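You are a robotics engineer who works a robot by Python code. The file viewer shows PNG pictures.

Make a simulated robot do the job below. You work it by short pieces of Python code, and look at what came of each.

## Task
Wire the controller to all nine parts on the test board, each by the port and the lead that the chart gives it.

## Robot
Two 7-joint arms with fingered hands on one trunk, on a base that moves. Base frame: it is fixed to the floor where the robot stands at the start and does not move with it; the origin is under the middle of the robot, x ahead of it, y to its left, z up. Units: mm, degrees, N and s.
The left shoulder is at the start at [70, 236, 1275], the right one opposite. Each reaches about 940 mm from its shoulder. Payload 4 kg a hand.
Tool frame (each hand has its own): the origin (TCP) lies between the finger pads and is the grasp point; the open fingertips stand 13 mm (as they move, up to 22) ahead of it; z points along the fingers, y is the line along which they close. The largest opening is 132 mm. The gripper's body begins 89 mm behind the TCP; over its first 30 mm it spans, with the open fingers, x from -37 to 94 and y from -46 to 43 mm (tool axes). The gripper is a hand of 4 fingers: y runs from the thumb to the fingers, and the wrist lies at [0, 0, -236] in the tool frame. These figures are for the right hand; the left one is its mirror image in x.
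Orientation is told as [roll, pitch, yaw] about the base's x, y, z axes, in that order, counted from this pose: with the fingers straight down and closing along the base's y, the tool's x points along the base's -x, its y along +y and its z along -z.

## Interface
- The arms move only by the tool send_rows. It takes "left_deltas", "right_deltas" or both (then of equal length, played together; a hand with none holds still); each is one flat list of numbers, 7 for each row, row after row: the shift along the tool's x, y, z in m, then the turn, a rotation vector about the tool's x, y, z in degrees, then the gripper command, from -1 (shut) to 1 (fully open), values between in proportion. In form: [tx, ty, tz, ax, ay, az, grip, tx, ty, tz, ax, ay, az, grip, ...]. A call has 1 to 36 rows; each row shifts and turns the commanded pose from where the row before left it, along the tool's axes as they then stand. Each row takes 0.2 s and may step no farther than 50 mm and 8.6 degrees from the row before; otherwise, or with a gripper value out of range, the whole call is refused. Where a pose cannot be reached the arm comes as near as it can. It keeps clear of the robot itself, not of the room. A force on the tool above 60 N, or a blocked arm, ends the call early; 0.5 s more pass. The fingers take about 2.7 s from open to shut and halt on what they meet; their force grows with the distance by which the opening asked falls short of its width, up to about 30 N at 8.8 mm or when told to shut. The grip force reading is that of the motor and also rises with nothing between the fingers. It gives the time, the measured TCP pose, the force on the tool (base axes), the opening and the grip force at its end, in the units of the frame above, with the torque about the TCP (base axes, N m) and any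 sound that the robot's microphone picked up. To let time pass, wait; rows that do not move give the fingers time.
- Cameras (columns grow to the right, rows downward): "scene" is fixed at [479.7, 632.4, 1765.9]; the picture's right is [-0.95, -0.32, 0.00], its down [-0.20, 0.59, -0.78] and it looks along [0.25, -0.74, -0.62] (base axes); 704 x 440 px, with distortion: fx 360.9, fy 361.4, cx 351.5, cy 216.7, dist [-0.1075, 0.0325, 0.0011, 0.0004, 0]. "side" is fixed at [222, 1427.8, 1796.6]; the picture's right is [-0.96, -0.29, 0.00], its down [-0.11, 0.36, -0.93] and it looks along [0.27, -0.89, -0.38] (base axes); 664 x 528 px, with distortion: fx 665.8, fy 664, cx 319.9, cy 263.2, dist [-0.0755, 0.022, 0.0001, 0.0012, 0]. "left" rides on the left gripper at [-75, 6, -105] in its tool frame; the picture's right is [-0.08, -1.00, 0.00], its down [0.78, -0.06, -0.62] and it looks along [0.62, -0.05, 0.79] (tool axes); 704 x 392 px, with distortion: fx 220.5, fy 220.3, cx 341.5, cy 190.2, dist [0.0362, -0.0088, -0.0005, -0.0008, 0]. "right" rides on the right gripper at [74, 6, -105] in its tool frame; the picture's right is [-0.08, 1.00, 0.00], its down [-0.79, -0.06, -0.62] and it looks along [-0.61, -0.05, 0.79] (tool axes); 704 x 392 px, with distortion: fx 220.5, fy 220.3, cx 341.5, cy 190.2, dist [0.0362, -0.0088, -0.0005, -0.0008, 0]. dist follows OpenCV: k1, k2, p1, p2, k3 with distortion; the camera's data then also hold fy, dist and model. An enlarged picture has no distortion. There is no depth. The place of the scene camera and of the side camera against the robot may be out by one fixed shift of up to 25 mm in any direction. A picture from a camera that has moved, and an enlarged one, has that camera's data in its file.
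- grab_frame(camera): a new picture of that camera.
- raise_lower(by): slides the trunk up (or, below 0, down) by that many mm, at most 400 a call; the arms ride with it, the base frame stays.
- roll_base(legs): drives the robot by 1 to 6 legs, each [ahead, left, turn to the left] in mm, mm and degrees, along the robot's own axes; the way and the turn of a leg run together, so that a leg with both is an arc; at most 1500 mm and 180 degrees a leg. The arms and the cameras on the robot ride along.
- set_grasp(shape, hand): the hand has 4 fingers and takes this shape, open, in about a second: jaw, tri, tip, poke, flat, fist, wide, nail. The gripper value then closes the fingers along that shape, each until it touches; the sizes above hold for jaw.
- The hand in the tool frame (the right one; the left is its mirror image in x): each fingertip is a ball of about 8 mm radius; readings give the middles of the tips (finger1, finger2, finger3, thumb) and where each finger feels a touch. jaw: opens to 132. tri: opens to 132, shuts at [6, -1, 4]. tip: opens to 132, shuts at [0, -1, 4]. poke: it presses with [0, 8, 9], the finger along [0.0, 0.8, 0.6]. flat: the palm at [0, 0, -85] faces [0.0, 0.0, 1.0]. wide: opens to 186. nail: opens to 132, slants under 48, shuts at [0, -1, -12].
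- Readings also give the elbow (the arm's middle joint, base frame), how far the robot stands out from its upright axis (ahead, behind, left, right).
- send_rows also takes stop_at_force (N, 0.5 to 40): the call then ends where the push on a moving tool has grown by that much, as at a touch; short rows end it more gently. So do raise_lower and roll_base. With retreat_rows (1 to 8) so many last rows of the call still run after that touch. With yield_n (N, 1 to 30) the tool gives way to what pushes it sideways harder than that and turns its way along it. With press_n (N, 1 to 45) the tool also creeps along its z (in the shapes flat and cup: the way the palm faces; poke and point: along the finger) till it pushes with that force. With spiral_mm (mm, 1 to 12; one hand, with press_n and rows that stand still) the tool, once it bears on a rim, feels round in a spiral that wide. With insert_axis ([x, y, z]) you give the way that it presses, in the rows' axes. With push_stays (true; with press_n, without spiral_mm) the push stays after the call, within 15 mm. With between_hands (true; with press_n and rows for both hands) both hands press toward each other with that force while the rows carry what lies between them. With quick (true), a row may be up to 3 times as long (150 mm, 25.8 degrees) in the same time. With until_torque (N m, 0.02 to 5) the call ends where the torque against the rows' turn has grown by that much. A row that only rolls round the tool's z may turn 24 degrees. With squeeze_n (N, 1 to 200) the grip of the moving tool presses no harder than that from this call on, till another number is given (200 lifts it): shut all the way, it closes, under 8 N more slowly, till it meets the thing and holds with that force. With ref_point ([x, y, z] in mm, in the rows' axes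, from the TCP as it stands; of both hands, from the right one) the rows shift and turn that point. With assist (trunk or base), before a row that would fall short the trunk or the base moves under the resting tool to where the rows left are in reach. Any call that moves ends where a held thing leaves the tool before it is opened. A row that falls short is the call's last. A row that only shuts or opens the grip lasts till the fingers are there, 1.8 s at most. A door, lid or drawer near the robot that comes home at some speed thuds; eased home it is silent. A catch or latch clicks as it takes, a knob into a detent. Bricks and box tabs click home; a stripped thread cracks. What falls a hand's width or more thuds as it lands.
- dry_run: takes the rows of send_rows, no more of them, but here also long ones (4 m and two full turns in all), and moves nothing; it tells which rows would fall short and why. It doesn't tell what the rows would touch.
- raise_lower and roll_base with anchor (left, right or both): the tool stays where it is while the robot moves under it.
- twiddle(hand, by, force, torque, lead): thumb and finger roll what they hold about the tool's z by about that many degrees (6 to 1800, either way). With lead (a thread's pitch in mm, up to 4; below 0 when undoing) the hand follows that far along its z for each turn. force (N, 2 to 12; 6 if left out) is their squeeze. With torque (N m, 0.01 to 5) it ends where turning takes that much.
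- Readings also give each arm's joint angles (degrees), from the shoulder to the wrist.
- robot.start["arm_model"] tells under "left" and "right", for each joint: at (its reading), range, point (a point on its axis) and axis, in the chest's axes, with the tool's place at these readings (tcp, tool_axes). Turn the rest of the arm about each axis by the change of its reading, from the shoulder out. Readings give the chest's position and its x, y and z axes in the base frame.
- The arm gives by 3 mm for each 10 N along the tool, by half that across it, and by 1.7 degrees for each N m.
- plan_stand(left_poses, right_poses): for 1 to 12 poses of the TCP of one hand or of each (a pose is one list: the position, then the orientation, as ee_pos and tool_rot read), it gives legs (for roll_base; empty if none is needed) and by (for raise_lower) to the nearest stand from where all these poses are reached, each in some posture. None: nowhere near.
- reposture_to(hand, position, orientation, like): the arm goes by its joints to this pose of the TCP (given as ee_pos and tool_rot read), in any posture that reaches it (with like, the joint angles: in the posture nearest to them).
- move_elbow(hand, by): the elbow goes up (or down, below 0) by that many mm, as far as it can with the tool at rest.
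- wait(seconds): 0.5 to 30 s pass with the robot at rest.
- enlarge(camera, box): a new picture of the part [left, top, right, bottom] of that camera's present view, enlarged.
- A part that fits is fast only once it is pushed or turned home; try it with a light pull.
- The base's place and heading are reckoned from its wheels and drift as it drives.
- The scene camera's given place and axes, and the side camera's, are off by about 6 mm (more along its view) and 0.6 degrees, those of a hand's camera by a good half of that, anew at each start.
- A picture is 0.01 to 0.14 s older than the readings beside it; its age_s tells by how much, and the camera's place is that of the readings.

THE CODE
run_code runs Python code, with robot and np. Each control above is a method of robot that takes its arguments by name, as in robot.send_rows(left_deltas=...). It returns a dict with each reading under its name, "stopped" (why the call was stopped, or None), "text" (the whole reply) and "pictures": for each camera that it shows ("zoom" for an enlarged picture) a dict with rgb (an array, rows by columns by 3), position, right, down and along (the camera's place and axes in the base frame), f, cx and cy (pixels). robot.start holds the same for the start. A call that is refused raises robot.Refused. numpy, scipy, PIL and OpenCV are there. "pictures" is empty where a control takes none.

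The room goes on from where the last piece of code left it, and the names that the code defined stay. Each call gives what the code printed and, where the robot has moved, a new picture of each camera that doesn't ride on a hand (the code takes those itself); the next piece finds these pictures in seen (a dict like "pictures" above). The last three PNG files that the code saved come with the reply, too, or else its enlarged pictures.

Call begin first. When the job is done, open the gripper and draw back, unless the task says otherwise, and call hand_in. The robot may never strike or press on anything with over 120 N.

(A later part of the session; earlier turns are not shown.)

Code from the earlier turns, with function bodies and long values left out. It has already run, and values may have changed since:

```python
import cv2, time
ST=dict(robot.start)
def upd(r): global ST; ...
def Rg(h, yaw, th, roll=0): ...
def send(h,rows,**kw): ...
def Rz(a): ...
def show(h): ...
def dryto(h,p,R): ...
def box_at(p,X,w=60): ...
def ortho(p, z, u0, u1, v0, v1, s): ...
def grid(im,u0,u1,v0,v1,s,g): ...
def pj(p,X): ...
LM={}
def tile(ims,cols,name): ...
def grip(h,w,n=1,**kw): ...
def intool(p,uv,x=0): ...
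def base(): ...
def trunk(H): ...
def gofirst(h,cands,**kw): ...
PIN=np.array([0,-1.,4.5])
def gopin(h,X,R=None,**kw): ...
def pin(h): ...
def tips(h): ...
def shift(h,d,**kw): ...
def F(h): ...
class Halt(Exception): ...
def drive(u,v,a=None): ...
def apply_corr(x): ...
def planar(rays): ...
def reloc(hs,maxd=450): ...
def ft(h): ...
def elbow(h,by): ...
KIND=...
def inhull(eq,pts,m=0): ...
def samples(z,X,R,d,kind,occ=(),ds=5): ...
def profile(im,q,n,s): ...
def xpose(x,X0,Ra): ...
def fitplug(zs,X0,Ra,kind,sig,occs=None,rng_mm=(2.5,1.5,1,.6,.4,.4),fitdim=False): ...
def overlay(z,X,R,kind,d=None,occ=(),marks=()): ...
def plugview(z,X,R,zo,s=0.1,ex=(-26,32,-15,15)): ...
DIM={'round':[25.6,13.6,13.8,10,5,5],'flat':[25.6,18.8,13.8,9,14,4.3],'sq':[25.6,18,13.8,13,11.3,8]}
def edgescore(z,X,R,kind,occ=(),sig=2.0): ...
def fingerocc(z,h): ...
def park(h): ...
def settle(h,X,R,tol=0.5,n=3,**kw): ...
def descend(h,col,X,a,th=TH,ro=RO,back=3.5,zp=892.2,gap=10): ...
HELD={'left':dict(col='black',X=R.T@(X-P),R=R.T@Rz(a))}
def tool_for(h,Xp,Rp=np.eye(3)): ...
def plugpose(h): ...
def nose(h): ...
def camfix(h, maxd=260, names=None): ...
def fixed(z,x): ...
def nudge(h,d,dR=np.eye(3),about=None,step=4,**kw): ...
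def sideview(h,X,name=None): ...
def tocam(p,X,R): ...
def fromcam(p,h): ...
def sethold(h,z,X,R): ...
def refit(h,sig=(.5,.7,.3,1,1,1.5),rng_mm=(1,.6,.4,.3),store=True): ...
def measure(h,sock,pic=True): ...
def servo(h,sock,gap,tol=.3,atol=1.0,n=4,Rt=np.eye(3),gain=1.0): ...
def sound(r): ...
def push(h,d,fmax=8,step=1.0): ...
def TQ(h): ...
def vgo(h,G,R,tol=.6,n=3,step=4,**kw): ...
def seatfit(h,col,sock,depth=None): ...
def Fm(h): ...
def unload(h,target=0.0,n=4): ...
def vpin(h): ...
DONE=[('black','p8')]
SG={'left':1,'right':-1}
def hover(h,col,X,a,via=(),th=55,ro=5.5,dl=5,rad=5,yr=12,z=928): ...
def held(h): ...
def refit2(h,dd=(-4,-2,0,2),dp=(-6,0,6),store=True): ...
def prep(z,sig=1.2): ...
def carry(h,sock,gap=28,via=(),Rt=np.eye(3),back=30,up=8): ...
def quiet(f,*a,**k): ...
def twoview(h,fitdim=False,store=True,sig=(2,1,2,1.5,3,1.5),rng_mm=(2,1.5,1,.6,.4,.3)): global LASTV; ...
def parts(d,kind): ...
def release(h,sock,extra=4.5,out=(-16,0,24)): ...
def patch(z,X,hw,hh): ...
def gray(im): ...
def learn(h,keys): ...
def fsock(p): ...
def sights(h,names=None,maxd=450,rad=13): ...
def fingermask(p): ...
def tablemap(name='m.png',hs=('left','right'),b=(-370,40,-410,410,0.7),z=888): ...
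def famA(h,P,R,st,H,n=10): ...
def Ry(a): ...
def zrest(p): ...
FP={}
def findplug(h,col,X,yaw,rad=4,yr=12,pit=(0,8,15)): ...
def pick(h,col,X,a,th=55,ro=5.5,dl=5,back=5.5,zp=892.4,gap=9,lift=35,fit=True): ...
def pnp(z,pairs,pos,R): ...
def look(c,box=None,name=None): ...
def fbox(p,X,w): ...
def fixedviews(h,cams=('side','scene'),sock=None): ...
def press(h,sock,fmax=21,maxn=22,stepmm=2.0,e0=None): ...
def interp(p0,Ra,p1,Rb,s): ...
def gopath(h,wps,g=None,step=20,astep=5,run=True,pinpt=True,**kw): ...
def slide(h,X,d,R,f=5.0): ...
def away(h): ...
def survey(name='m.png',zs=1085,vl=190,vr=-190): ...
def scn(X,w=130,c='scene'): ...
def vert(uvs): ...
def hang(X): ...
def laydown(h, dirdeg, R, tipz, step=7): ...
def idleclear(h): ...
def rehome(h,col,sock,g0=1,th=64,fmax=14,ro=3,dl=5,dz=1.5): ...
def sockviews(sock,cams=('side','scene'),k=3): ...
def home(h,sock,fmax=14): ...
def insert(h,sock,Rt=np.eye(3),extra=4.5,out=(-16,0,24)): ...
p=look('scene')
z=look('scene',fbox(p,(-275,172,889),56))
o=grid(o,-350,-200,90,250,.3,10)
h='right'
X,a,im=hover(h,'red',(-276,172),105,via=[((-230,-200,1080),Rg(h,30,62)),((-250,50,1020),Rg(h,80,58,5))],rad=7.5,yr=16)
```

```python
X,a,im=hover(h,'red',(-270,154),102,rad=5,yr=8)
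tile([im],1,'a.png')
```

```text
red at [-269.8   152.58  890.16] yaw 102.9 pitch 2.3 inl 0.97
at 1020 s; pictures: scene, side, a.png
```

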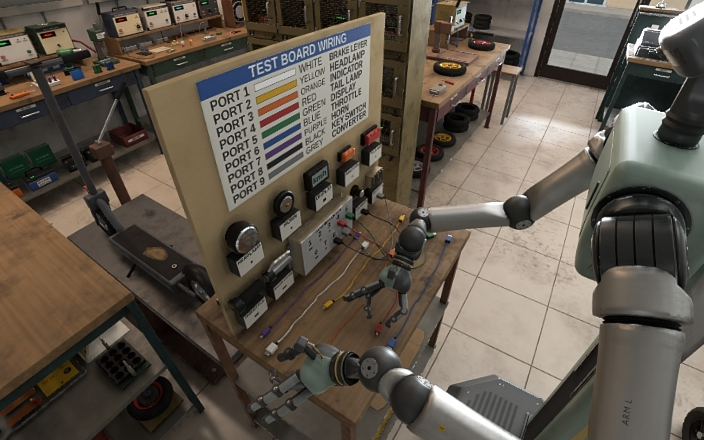

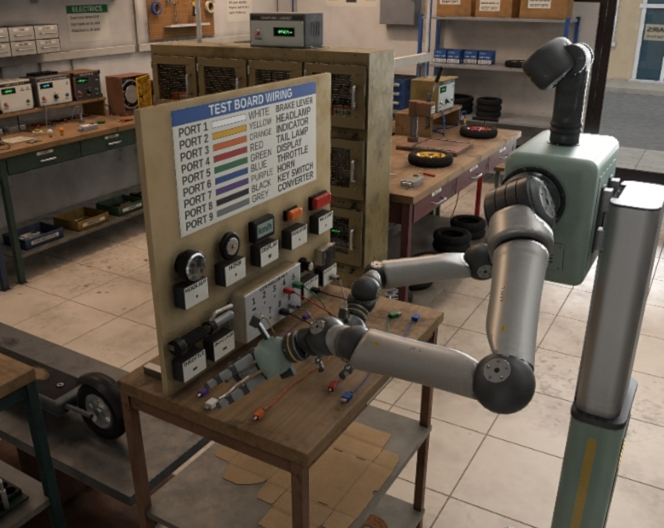

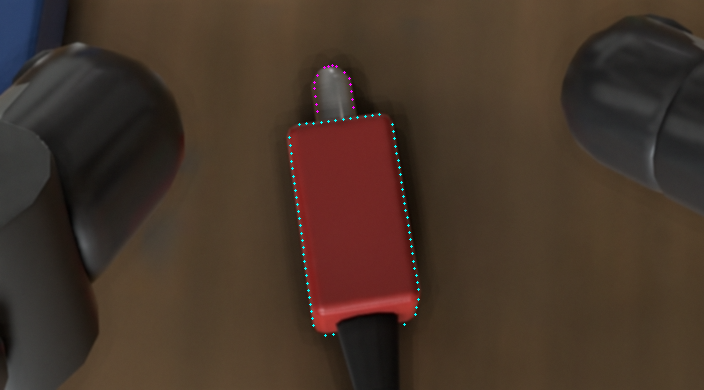

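```python
def pick(h,col,X,a,th=55,ro=5.5,dl=5,back=5.5,zp=None,gap=9,lift=35):
    if zp is None: zp=float(np.clip(FP[h][0][2]+3.2,890.5,893))
    R=Rg(h,a+SG[h]*dl,th,ro);G=np.array([X[0],X[1],0])-Rz(a)@[back,0,0]
    grip(h,DIM[KIND[col]][1]+gap,1,squeeze_n=200)
    gopin(h,G+[0,0,zp+14],R,step=12,check=False);settle(h,G+[0,0,zp+14],R,tol=1,n=1)
    r=gopin(h,G+[0,0,zp+1.5],R,step=4,stop_at_force=4,check=False)
    if not r['stopped']: settle(h,G+[0,0,zp],R,tol=.6,n=2,stop_at_force=3)
    print('pin err',pin(h)-G-[0,0,zp],'tips z',tips(h)[:,2],'F',F(h))
    if pin(h)[2]>zp+3: raise Halt('stopped high')
    X,a,im0=findplug(h,col,X,a,rad=1.25,yr=4,pit=(FP[h][2],))
    q=FP[h][1].T@(pin(h)-FP[h][0]);print('pinch will be',q.round(1))
    if (q[2]>4.2 and F(h)[2]<2) or abs(q[0]+back)>1.5:
        nudge(h,FP[h][1]@[-back-q[0],-q[1],min(0,3.4-q[2])],stop_at_force=3);upd(robot.wait(seconds=.5))
        X,a,im0=findplug(h,col,X,a,rad=1.25,yr=4,pit=(FP[h][2],));print('pinch will be',(FP[h][1].T@(pin(h)-FP[h][0])).round(1),F(h))
    HELD[h]=dict(col=col);sethold(h,look(h),*FP[h][:2])
    send(h,[[0,0,0,0,0,0,-1]],squeeze_n=25)
    shift(h,[0,0,lift],step=8,force=True,check=False);upd(robot.wait(seconds=.5));print(ft(h)[:2],ST[h+'_touch'])
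    refit(h,sig=(1,1.5,.5,1,1,3),rng_mm=(2,1.2,.8,.5,.3));im1=refit(h)
    held(h);return [im0,im1]
ims=pick(h,'red',X,a);tile(ims,1,'a.png')
P,R=tool_for(h,LM['tail']-[nose(h),0,0]);print([(H,famA(h,P,R,base(),H)) for H in (1380,1440,1500)])
```

```text
pin err [0.18 0.68 1.23] tips z [930.69 895.79 895.02 892.32] F [ 0.34 -0.11 -0.1 ]
red at [-269.01  154.44  888.78] yaw 102.9 pitch 2.2 inl 0.98
pinch will be [-6.7  0.9  5.2]
red at [-270.61  152.1   889.34] yaw 103.0 pitch 2.3 inl 0.96
pinch will be [-3.4 -1.3  3.7] [ 0.45 -0.81  1.  ]
(11.0, 25.4) [None, [0.3, 6.5, 4.8], None, [0.2, -6.5, 2.8]]
refit [-0.59 -1.98 -0.5  -0.82 -0.21 -0.6 ] inl 0.96 102
refit [ 0.01 -0.   -0.02 -0.01 -0.14  0.02] inl 0.97 102
pinch in plug [-3.7  0.5  3. ] lean 56.7 y axis [-4.8  4.6]
[(1380, [(40, [29, 23, -25, 104, -7, -73, 128])]), (1440, [(44, [24, 22, -28, 100, 9, -65, 115])]), (1500, [(48, [25, 26, -36, 94, 10, -57, 124])])]
at 1029 s; pictures: scene, side, a.png
```

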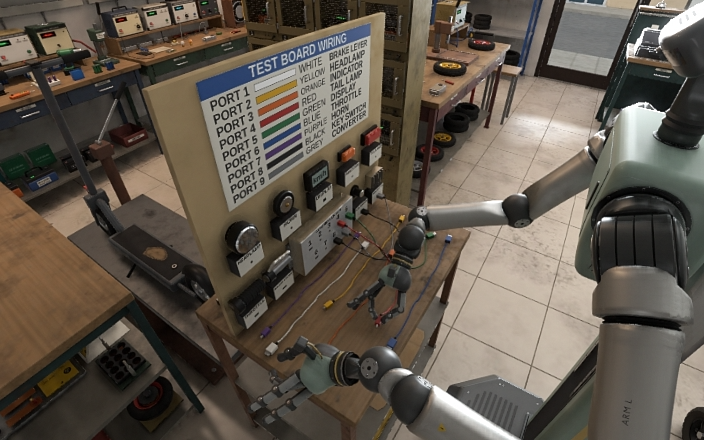

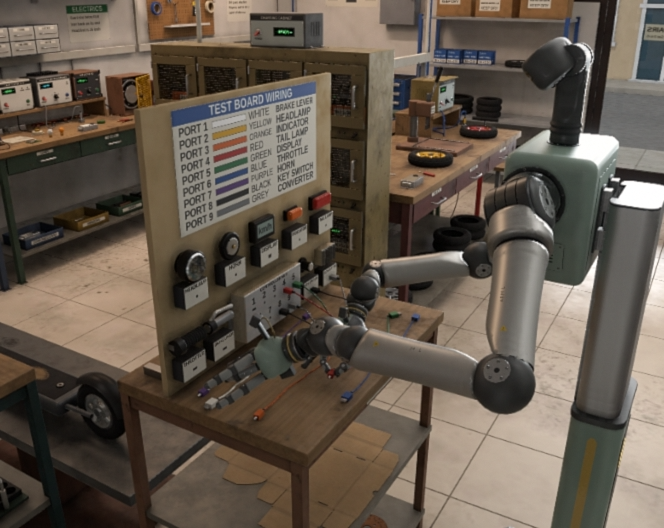

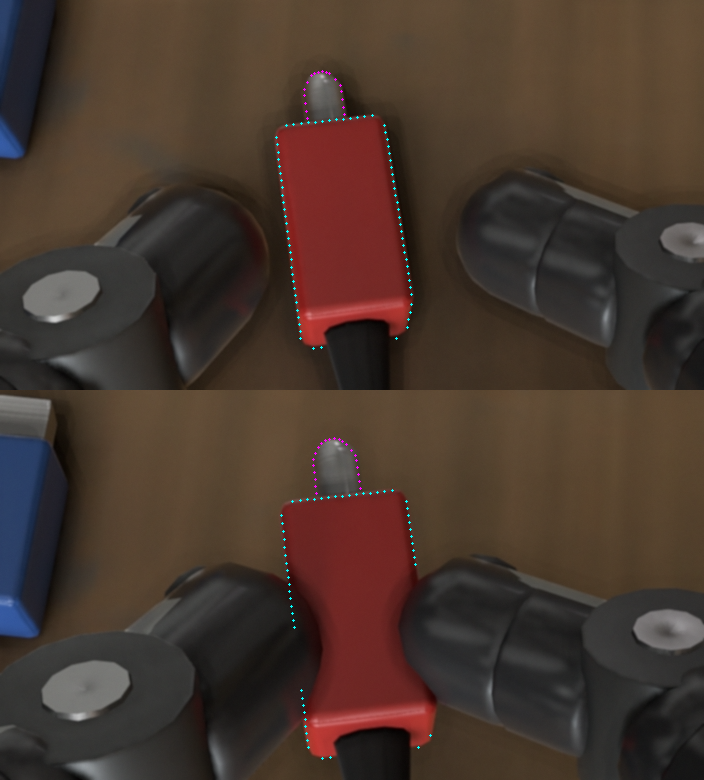

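```python
gopath(h,[((-245,100,1020),Rg(h,85,60,3))],step=15,astep=5)
trunk(1450)
carry(h,'tail',35,via=[((-210,-60,1150),Rg(h,35,62,2)),((-140,-250,1150),Rg(h,0,58,3))])
refit(h,sig=(1,1,1,2,3,2),rng_mm=(1.5,1,.6,.4,.3));im=refit(h);held(h);idleclear(h);camfix(h)
tile([im]+fixedviews(h,sock='tail')+[scn((-120,-150,980),110)],2,'a.png')
```

```text
right B [ -53.48 -299.67 1133.1 ] rpy [   9.1    56.4  -177.04] F [-0.33 -0.31 -0.1 ] w 11.1 gf 24.3 q [ 15.1  12.7 -20.2 106.3  23.9 -64.   90.3] elb [-561.06 -373.26 1132.3 ]
refit [ 0.47 -0.28 -0.16  1.48 -0.    0.31] inl 0.9 93
refit [ 0.   -0.   -0.01  0.01  0.01  0.01] inl 0.93 92
pinch in plug [-4.2  0.9  3.1] lean 57.0 y axis [-5.1  6. ]
clearance of tips behind the plug front [ 7.5 10.7 30.1  9.3] lateral [-82. -12. -77.  14.] z [34.  5. -7.  2.]
camfix ['indicator', 'tail', 'indicatorR', 'tailL', 'tailR'] [-1.57 -0.5  -0.91  0.08 -0.03 -0.08] res 0.08
at 1039 s; pictures: scene, side, a.png
```

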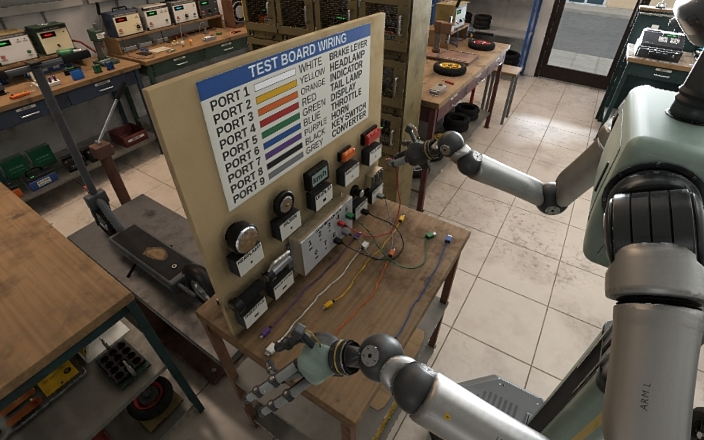

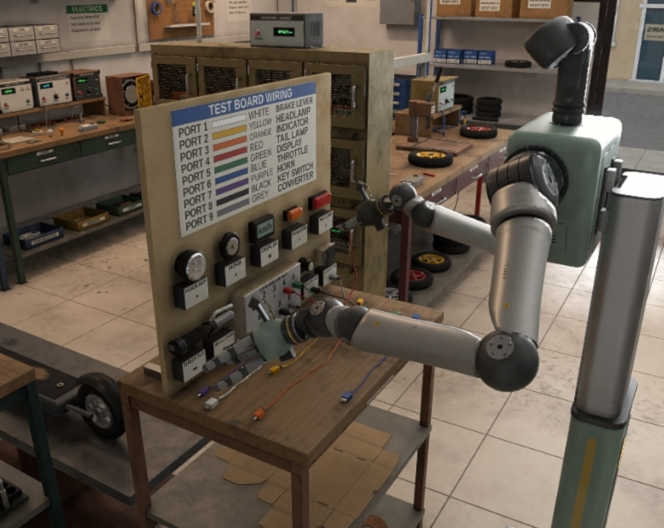

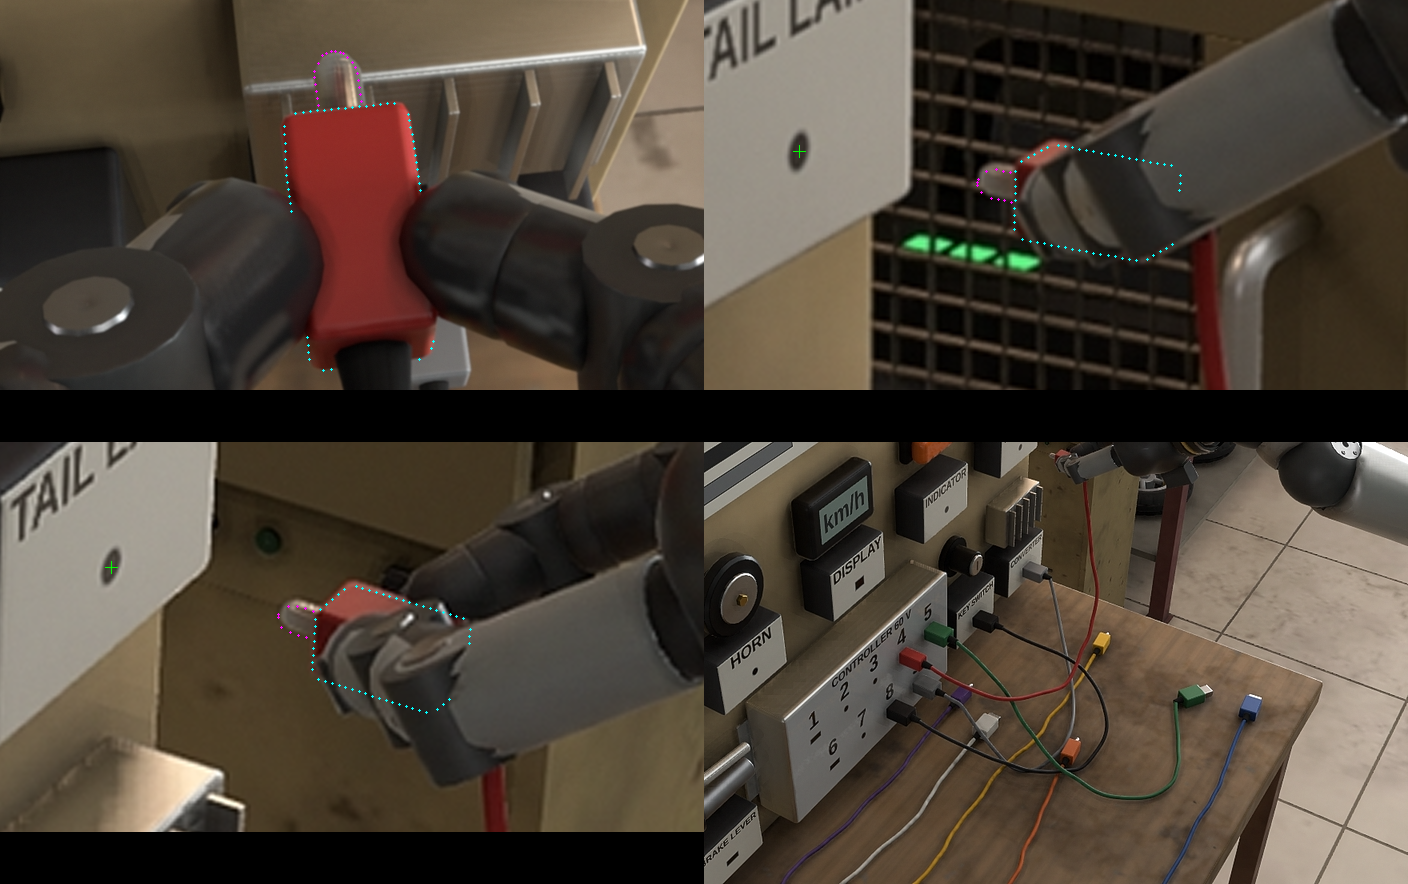

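```python
insert(h,'tail')
```

```text
tip [-35.92  -0.91   0.52] rpy [1.1 0.3 0.4] F [-0.3 -0.3 -0.1] fix [-1.6 -0.5 -0.9] 5
 tip [-12.47  -0.03   0.62] rpy [ 0.1 -0.3 -0.1] F [-0.3 -0.3 -0.3] fix [-0.3 -2.2 -1.2] 5
 tip [-12.47  -0.03   0.62] rpy [ 0.1 -0.3 -0.1] F [-0.3 -0.3 -0.3] fix [-0.4 -2.2 -1.2] 5
 tip [-5.65  0.01 -0.17] rpy [ 0.2 -0.3 -0. ] F [-0.1  0.9 -0.1] fix [-1.  -1.5 -0.9] 5
 tip [-3.92  0.26  0.14] rpy [ 0.1 -0.4 -0.1] F [-0.1 -0.2 -0.3] fix [-0.9 -1.   0.2] 5
 tip [-3.05  0.02  0.45] rpy [ 0.1 -0.3 -0.1] F [ 0.4 -0.4 -0.5] fix [-1.3 -1.2 -2. ] 5
 0 d -1.1/10 v 0.2 z -0.5 F [-0.2  0.7  0.2] Tz 0.01  
 1 d 0.6/10 v -0.1 z -0.2 F [-0.2  0.  -1.1] Tz 0.06  
 2 d 2.0/10 v -0.1 z 0.0 F [-1.4  1.6 -0.1] Tz 0.05  
 3 d 3.1/10 v 0.1 z -0.3 F [-4.1  0.1  0.9] Tz -0.01  
 4 d 4.9/10 v 0.0 z 0.1 F [-6.3  0.   0.9] Tz 0.0  
 5 d 5.8/10 v 0.0 z 0.1 F [-7.   1.1  0.4] Tz 0.04  
 6 d 6.9/10 v 0.1 z 0.5 F [-9.9  0.5  0.5] Tz 0.02  
 7 d 10.3/10 v 0.2 z 0.2 F [-7.9  0.5  0.7] Tz 0.0 ['heard: snap'] 
  home d 11.0 [-10.2   0.2   0. ]  
  home d 11.5 [-14.4   0.6  -0.5]  
 pull [ 0.6 -0.3 -0.5] depth 9.6
 open (17.9, 0.1) [0.9 0.7 0.1]
 gap red tail 0.7
SNAP True
at 1070 s; pictures: scene, side, a.png
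```

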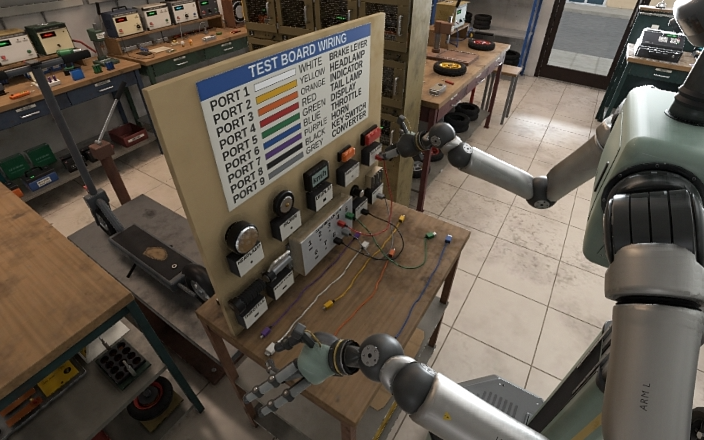

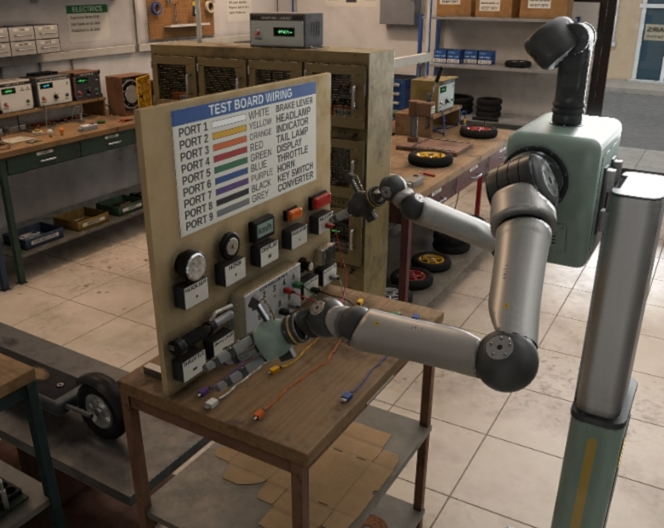

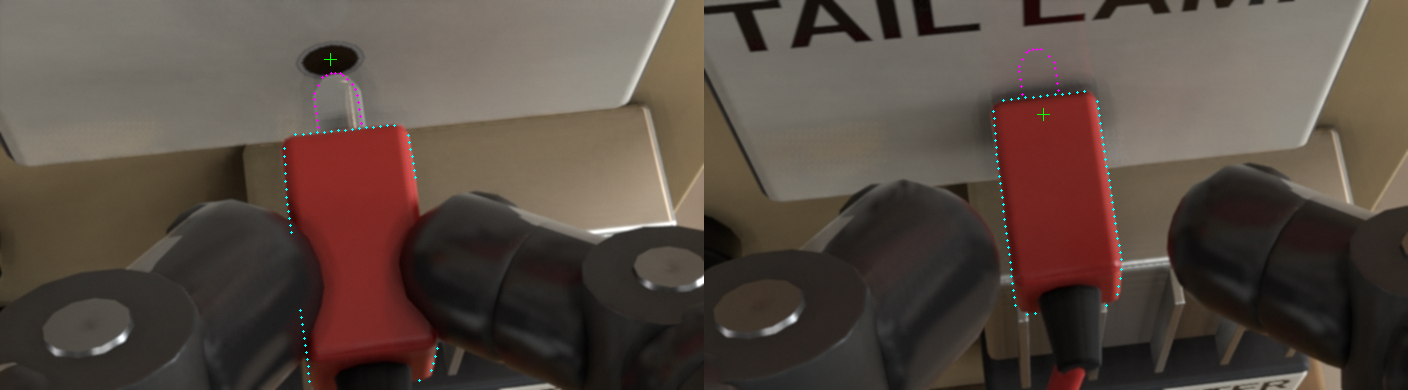

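```python
def insert(h,sock,Rt=np.eye(3),extra=4.5,out=(-16,0,24)):
    servo(h,sock,12,tol=1.2,n=2,Rt=Rt);e,Rf,im=servo(h,sock,2.8,tol=.5,gain=.7,n=3,Rt=Rt);ims=[im]
    snap=press(h,sock,e0=e)
    if snap:
        col=HELD[h]['col'];unload(h);f=unload(h,4,4);e,_,_=quiet(measure,h,sock,pic=False);print(' pull',f.round(1),'depth',e[0].round(1))
        unload(h,-7,2);home(h,sock);unload(h)
        grip(h,DIM[KIND[col]][1]+extra,2);print(' open',ft(h)[:2],F(h).round(1))
        shift(h,out,step=5,force=True,stop_at_force=6,check=False);upd(robot.wait(seconds=.5))
        g,im=seatfit(h,col,sock);DONE.append((col,sock));ims.append(im)
    else: ims+=[measure(h,sock)[2]]+fixedviews(h,sock=sock)
    print('SNAP',snap);tile(ims,2,'a.png');return snap
away('right');grip('right',38,1)
gopath('right',[((-200,-560,1170),Rg('right',-15,62))],step=35,astep=7)
trunk(1370)
h='left';grip(h,38,1)
gopath(h,[((-120,340,1000),Rg(h,28,58,3)),((-40,320,945),Rg(h,28,55,3))],step=25,astep=6);upd(robot.wait(seconds=.5));show(h);camfix(h)
X,a,im=findplug(h,'purple',(-13,333),90,rad=5,yr=8)
tile([im,look(h)['rgb'],scn((-20,333,920),70),scn((-20,333,920),80,'side')],2,'a.png')
```

```text
left B [-44.4  318.66 946.1 ] rpy [  5.4  -54.6   23.76] F [0.87 0.57 0.1 ] w 36.3 gf 0.1 q [ 19.2  30.8 -30.2  87.4  23.5 -59.  126.9] elb [-552.2   326.17 1089.2 ]
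camfix ['throttle', 'brake', 'brakeL', 'throttleL', 'throttleR'] [-1.37 -0.79 -0.58 -0.01  0.   -0.03] res 0.05
purple at [-13.57 333.8  888.6 ] yaw 89.4 pitch 3.6 inl 1.0
at 1081 s; pictures: scene, side, a.png
```

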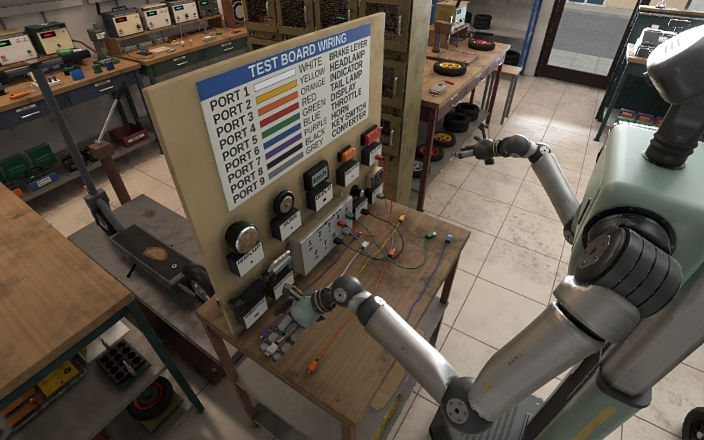

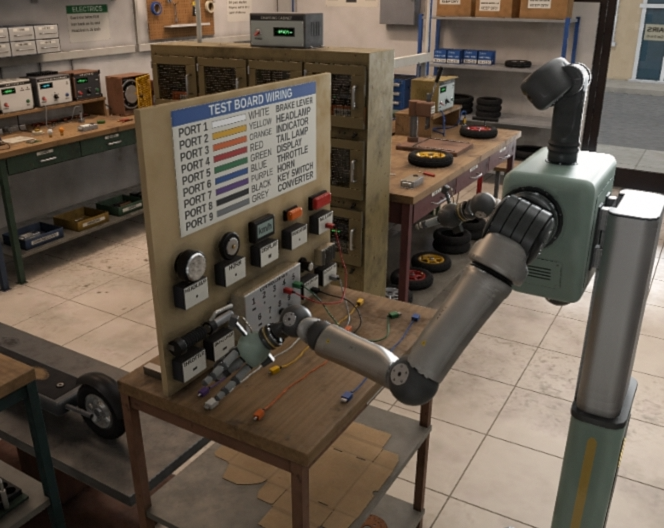

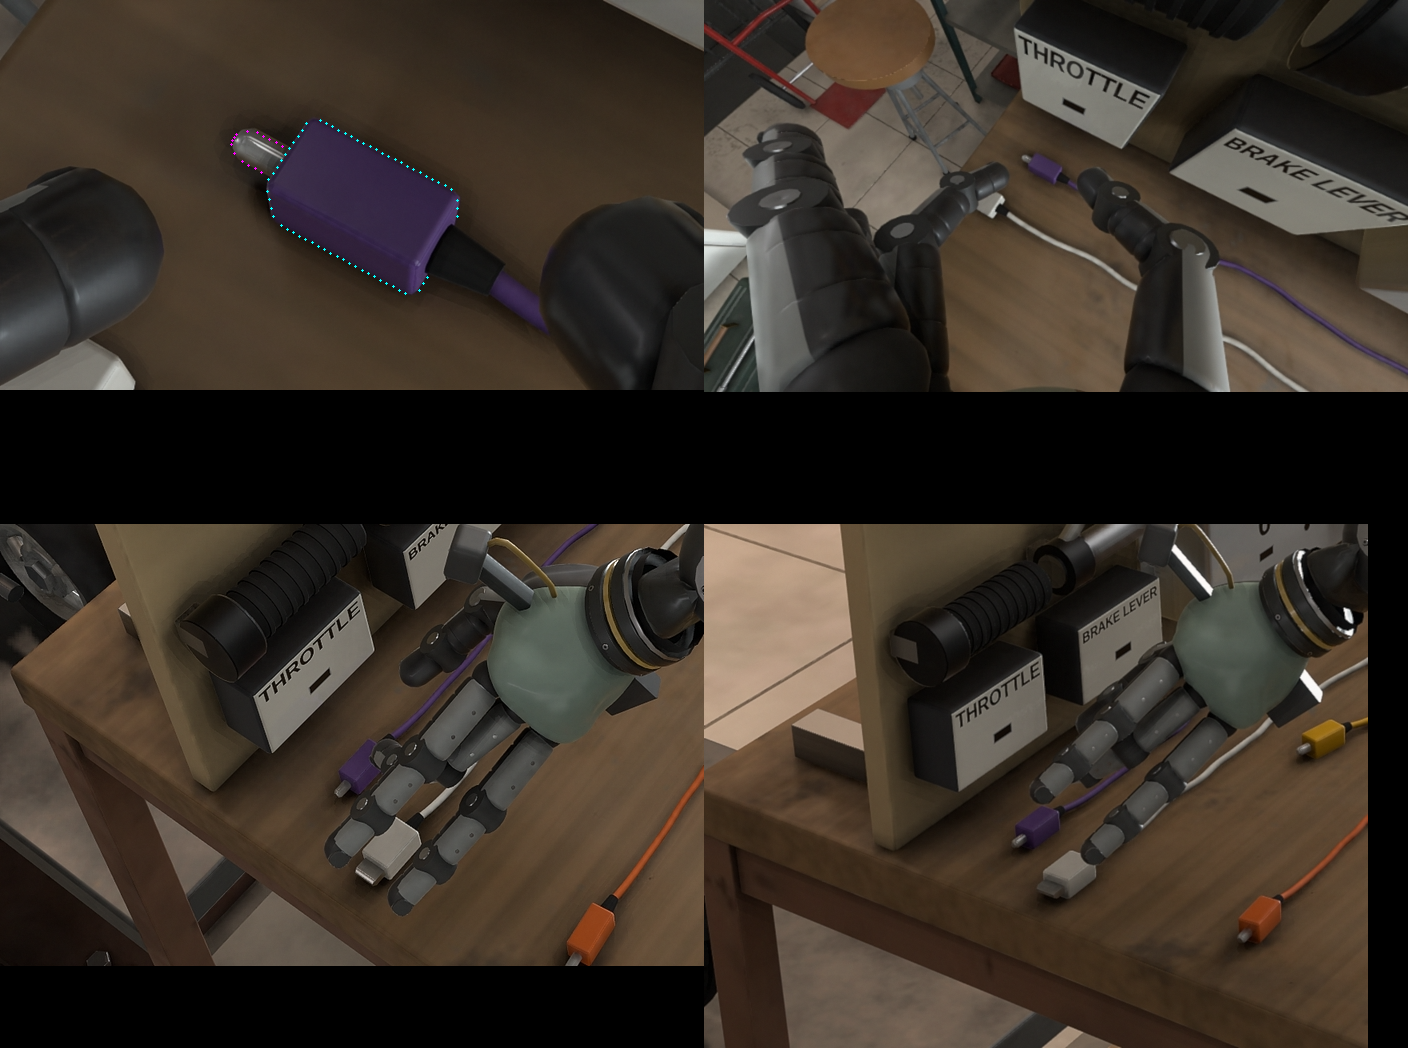

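```python
h='left';show(h)
R=Rg(h,29,55,3);G=np.array([-13.6,333.8,0])
grip(h,41,1)
gopin(h,G+[-6,-3,912],R,step=6,check=False,stop_at_force=4)
r=gopin(h,G+[0,0,905],R,step=4,check=False,stop_at_force=4);print(r['stopped']);upd(robot.wait(seconds=.5))
X,a,im0=findplug(h,'purple',(-13.6,333.8),89.4,rad=2.5,yr=4,pit=(3,));print(pin(h),F(h))
r=gopin(h,[X[0],X[1],892.5],R,step=3,check=False,stop_at_force=3);print(r['stopped']);upd(robot.wait(seconds=.5))
X,a,im1=findplug(h,'purple',X,a,rad=2.5,yr=4,pit=(3,));print(pin(h),F(h),tips(h),ST[h+'_touch'])
tile([im0,im1,look(h)['rgb'],scn((-20,333,900),60)],2,'a.png')
```

```text
left B [-44.4  318.66 946.1 ] rpy [  5.4  -54.6   23.76] F [0.87 0.57 0.1 ] w 36.3 gf 0.1 q [ 19.2  30.8 -30.2  87.4  23.5 -59.  126.9] elb [-552.2   326.17 1089.2 ]
None
purple at [-15.28 333.31 888.51] yaw 89.6 pitch 2.9 inl 0.95
[-14.42 333.89 904.86] [-0.2  -0.37 -0.4 ]
None
purple at [-14.66 332.8  887.89] yaw 89.8 pitch 3.0 inl 0.98
[-13.48 333.55 891.77] [-0.03  0.1   0.7 ] [[-63.64 422.39 925.18]
 [-26.56 359.23 892.58]
 [-88.74 411.57 887.79]
 [  0.54 307.69 891.27]] [None, None, None, [6.2, -34.2, 14.7]]
at 1088 s; pictures: scene, side, a.png
```

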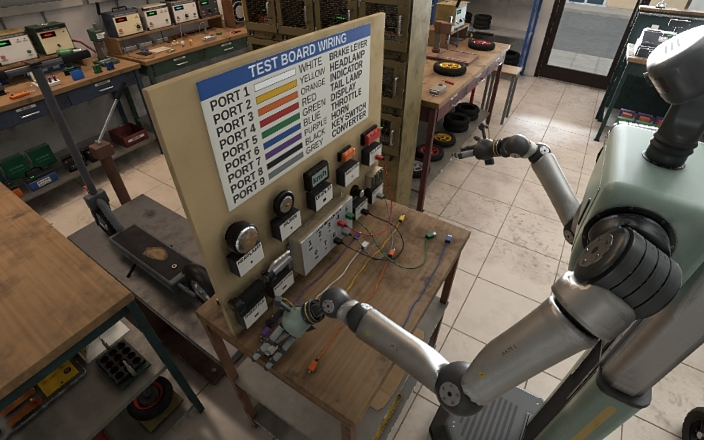

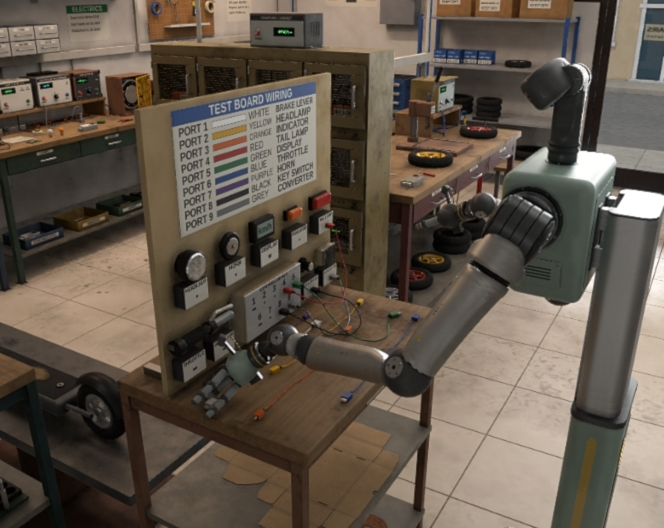

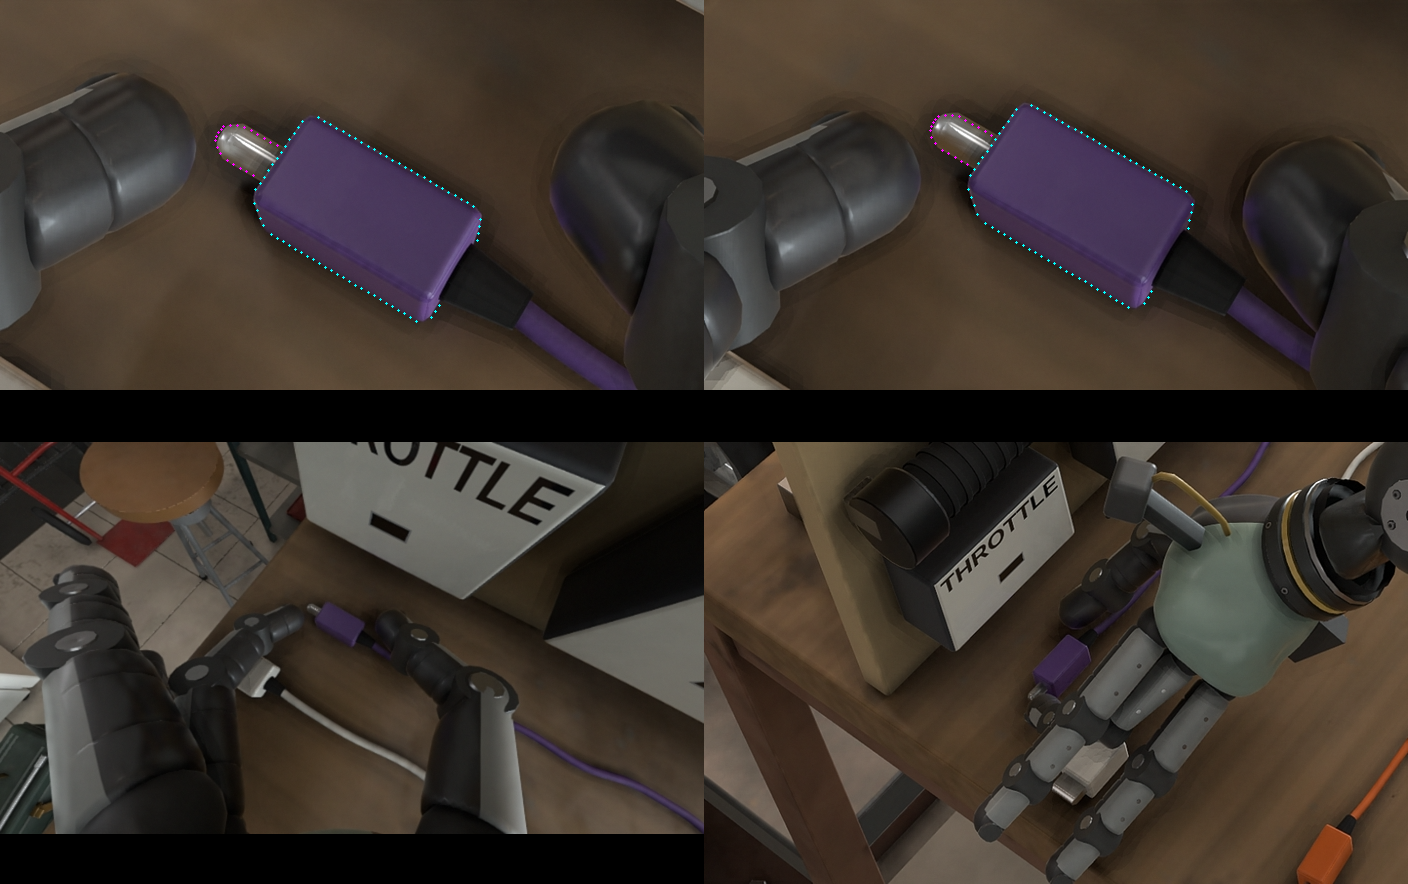

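```python
nudge(h,[-.8,-.5,.4])
send(h,[[0,0,0,0,0,0,-1]],squeeze_n=9)
shift(h,[-6,0,22],step=8,force=True,check=False);upd(robot.wait(seconds=.5));print(ft(h)[:2],ST[h+'_touch'],F(h))
p=look(h);im=look(h,box_at(p,pin(h),75))['rgb']
tile([im,scn((-20,333,900),60)],1,'a.png')
```

```text
(24.1, 3.8) [None, [-1.3, 13.9, 6.2], None, [-0.7, -15.4, 3.6]] [ 0.37 -1.25 -0.9 ]
at 1092 s; pictures: scene, side, a.png
```

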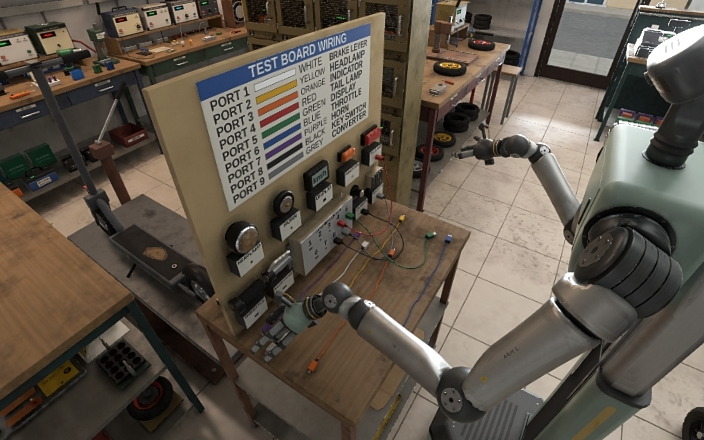

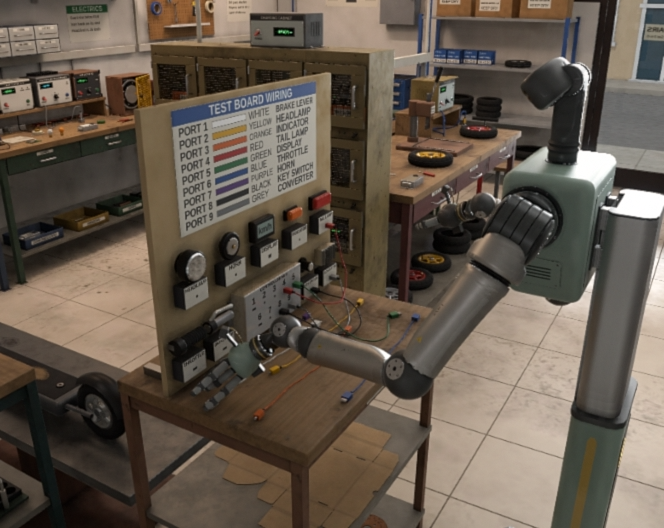

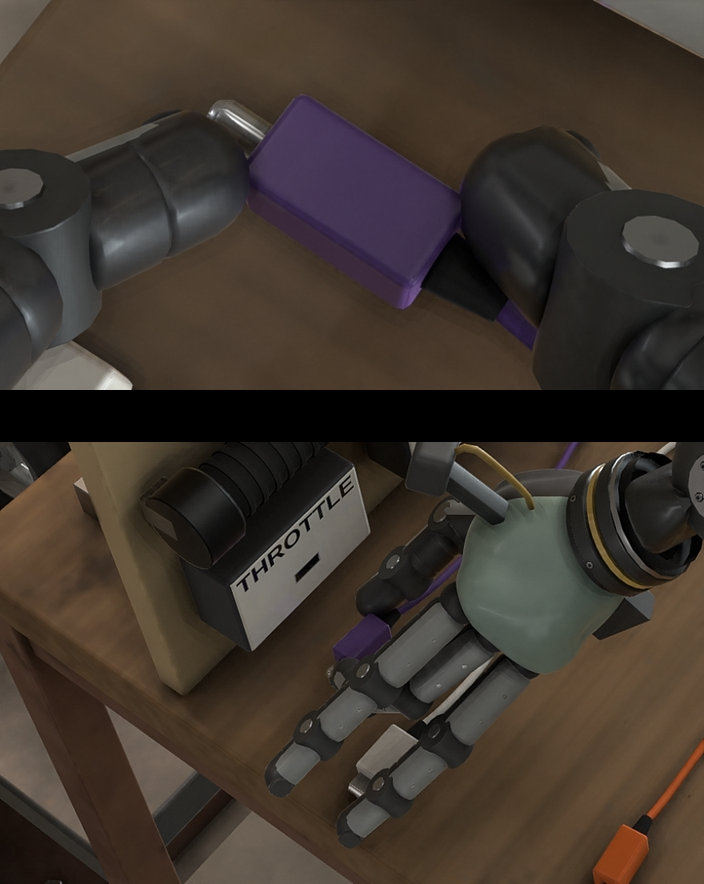

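```python
gopath(h,[((-60,325,925),Rg(h,25,52,5)),((-120,305,920),Rg(h,14,38,9))],step=8,astep=3);print(ft(h)[:2],tips(h))
r=gopin(h,(-120,305,895.5),Rg(h,14,38,9),step=4,check=False,stop_at_force=3);print(r['stopped'],pin(h),F(h))
grip(h,36,2,squeeze_n=200)
shift(h,[0,0,35],step=7,force=True,check=False);upd(robot.wait(seconds=.5))
p=look(h);o=grid(ortho(p,889,-200,-40,220,400,.3),-200,-40,220,400,.3,10);o.save('b.png')
tile([scn((-100,250,900),90)],1,'a.png')
```

```text
(24.0, 4.3) [[-127.45  390.56  954.14]
 [-123.9   325.59  923.2 ]
 [-162.72  384.31  924.73]
 [-114.59  283.61  918.42]]
None [-119.59  305.41  895.25] [-0.41 -0.02  2.7 ]
at 1101 s; pictures: scene, side, b.png, a.png
```

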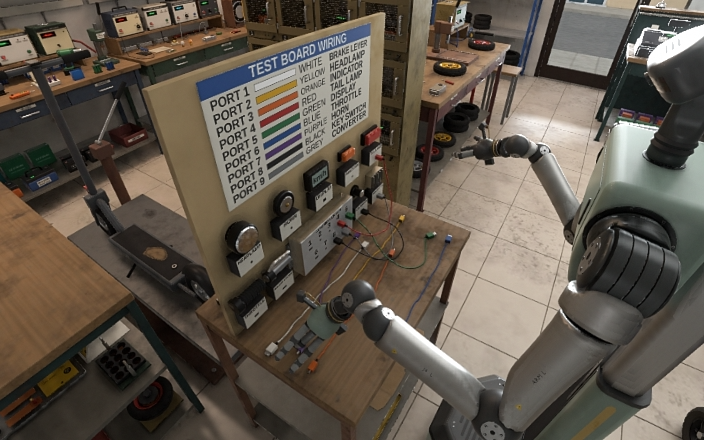

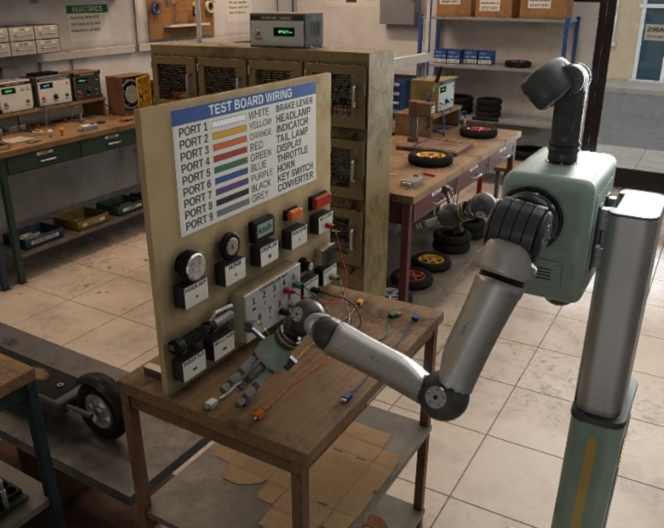

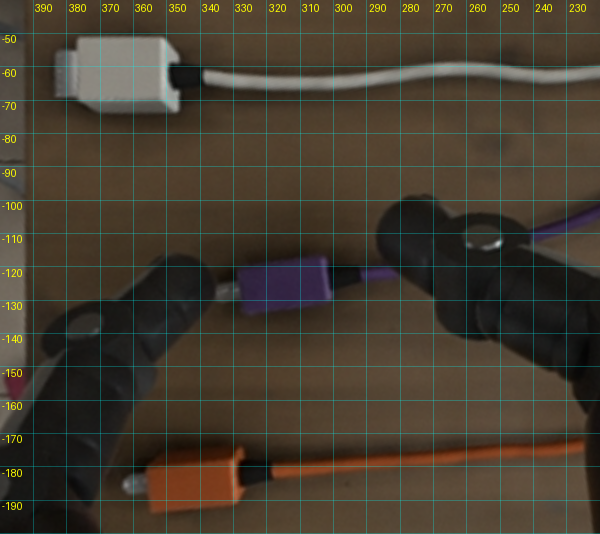

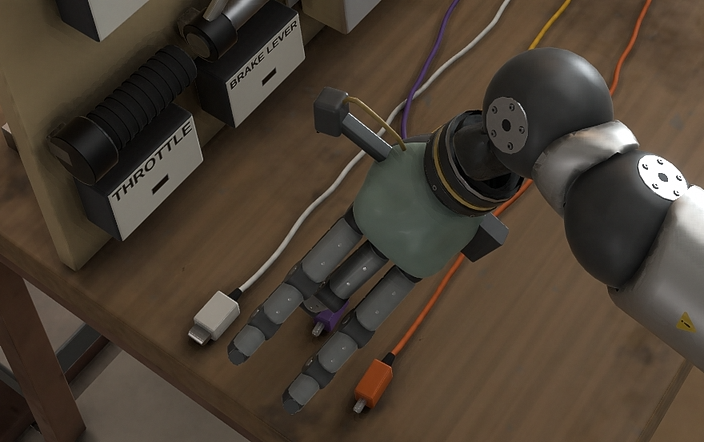

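```python
gopath(h,[((-170,420,1060),Rg(h,25,58,3))],step=25,astep=6)
drive(-715,-270,0);trunk(1345);upd(robot.wait(seconds=.5));reloc([h]);print(base())
gopath(h,[((-160,280,1000),Rg(h,60,58,5))],step=30,astep=6);show(h)
elbow(h,70)
X,a,im=hover(h,'purple',(-125,314),94);show(h)
tile([im,scn((-116,300,900),80)],1,'a.png')
```

```text
base [-720.69 -268.61   -0.14]
reloc 13 [ 1.35 -0.29  0.17] 0.26
[-718.58 -270.9     0.02]
left B [-162.2   276.25 1002.6 ] rpy [  9.5  -57.7   52.12] F [-0.1  -0.03  0.6 ] w 35.4 gf 0.1 q [ 25.7  62.7 -53.8 106.5  42.3 -93.  151. ] elb [-550.49  265.35 1186.8 ]
elbow left [-515.61  255.26 1201.9 ] [ 41.1  61.1 -76.3 102.1  75.8 -96.  127.4] 
purple at [-125.9   314.22  888.91] yaw 98.1 pitch 4.0 inl 0.94
left B [-127.66  310.01  931.2 ] rpy [ 10.   -54.6   90.82] F [ 0.16  0.15 -0.3 ] w 36.3 gf 0.1 q [  47.4   29.7  -59.6   44.1   62.1 -101.7  141.4] elb [-403.89  114.56 1142.6 ]
at 1114 s; pictures: scene, side, a.png
```

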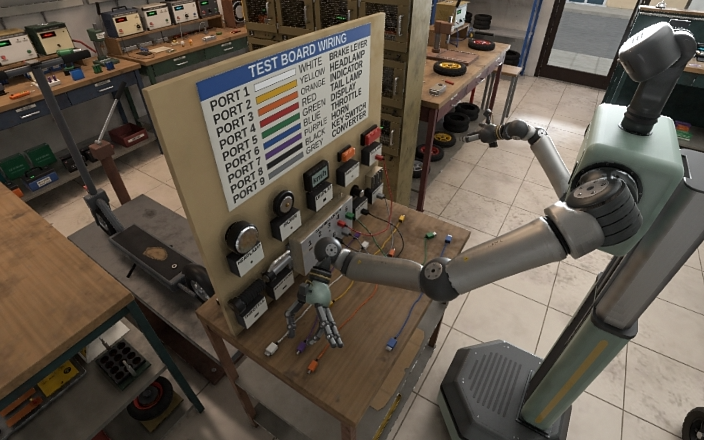

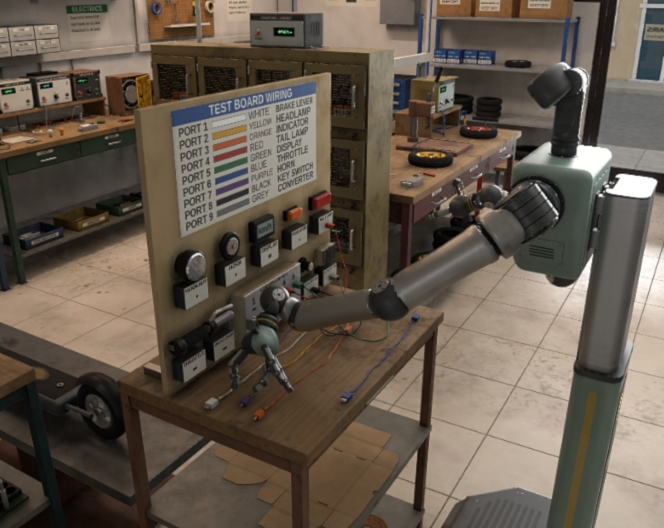

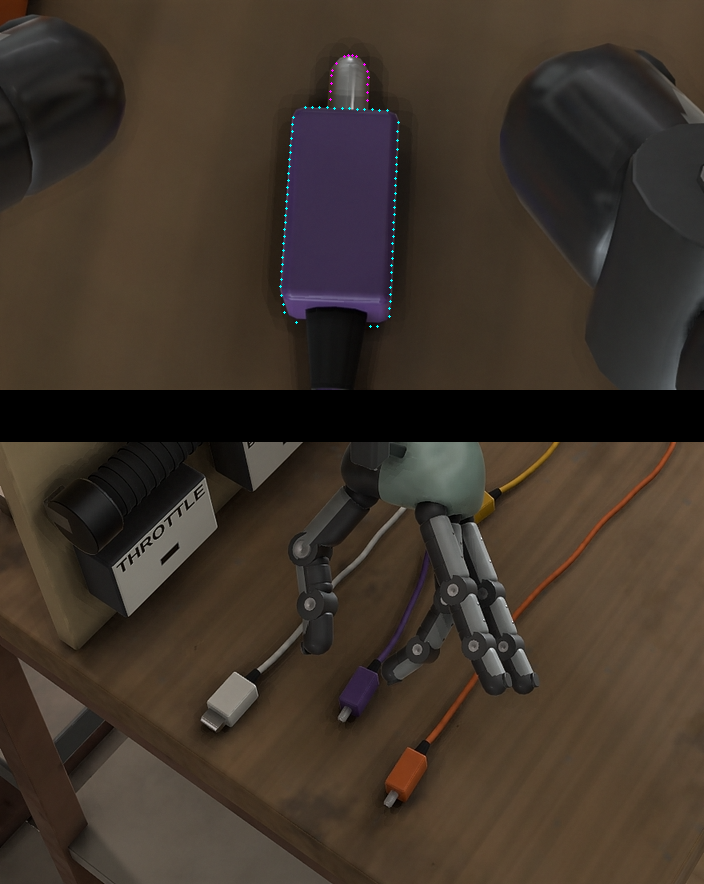

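```python
R=Rg(h,a+6,55,5.5);t=dryto(h,np.array([X[0],X[1]-5,890])-R@PIN,R);print(t)
if 'every row' in t:
    ims=pick(h,'purple',X,a,dl=6,back=6);idleclear(h);show(h);tile(ims,1,'a.png')
```

```text
every row is in reach
pin err [-0.51  0.01  0.03] tips z [929.38 894.19 892.8  891.5 ] F [-0.18 -0.79  0.2 ]
purple at [-126.32  314.52  887.85] yaw 98.3 pitch 3.8 inl 0.95
pinch will be [-6.5  0.2  3.9]
(11.3, 24.9) [None, [0.1, 6.8, 4.2], None, [1.0, -7.4, 2.6]]
refit [-0.53  1.53  0.06 -0.08 -0.85  0.76] inl 0.97 96
refit [-0.02 -0.01  0.03 -0.02 -0.19  0.01] inl 0.98 96
pinch in plug [-6.3 -0.4  4.5] lean 57.6 y axis [-5.3  5.2]
clearance of tips behind the plug front [ 8.1 14.2 33.3 13.7] lateral [ 78.  11.  80. -14.] z [31.  6. -8.  4.]
left B [-126.21  303.45  929.8 ] rpy [  9.5  -54.6   96.42] F [ 0.5  -0.27  1.4 ] w 11.3 gf 24.9 q [ 50.4  23.3 -56.5  32.1  63.8 -99.2 140.5] elb [-382.79   82.89 1146.  ]
at 1122 s; pictures: scene, side, a.png
```

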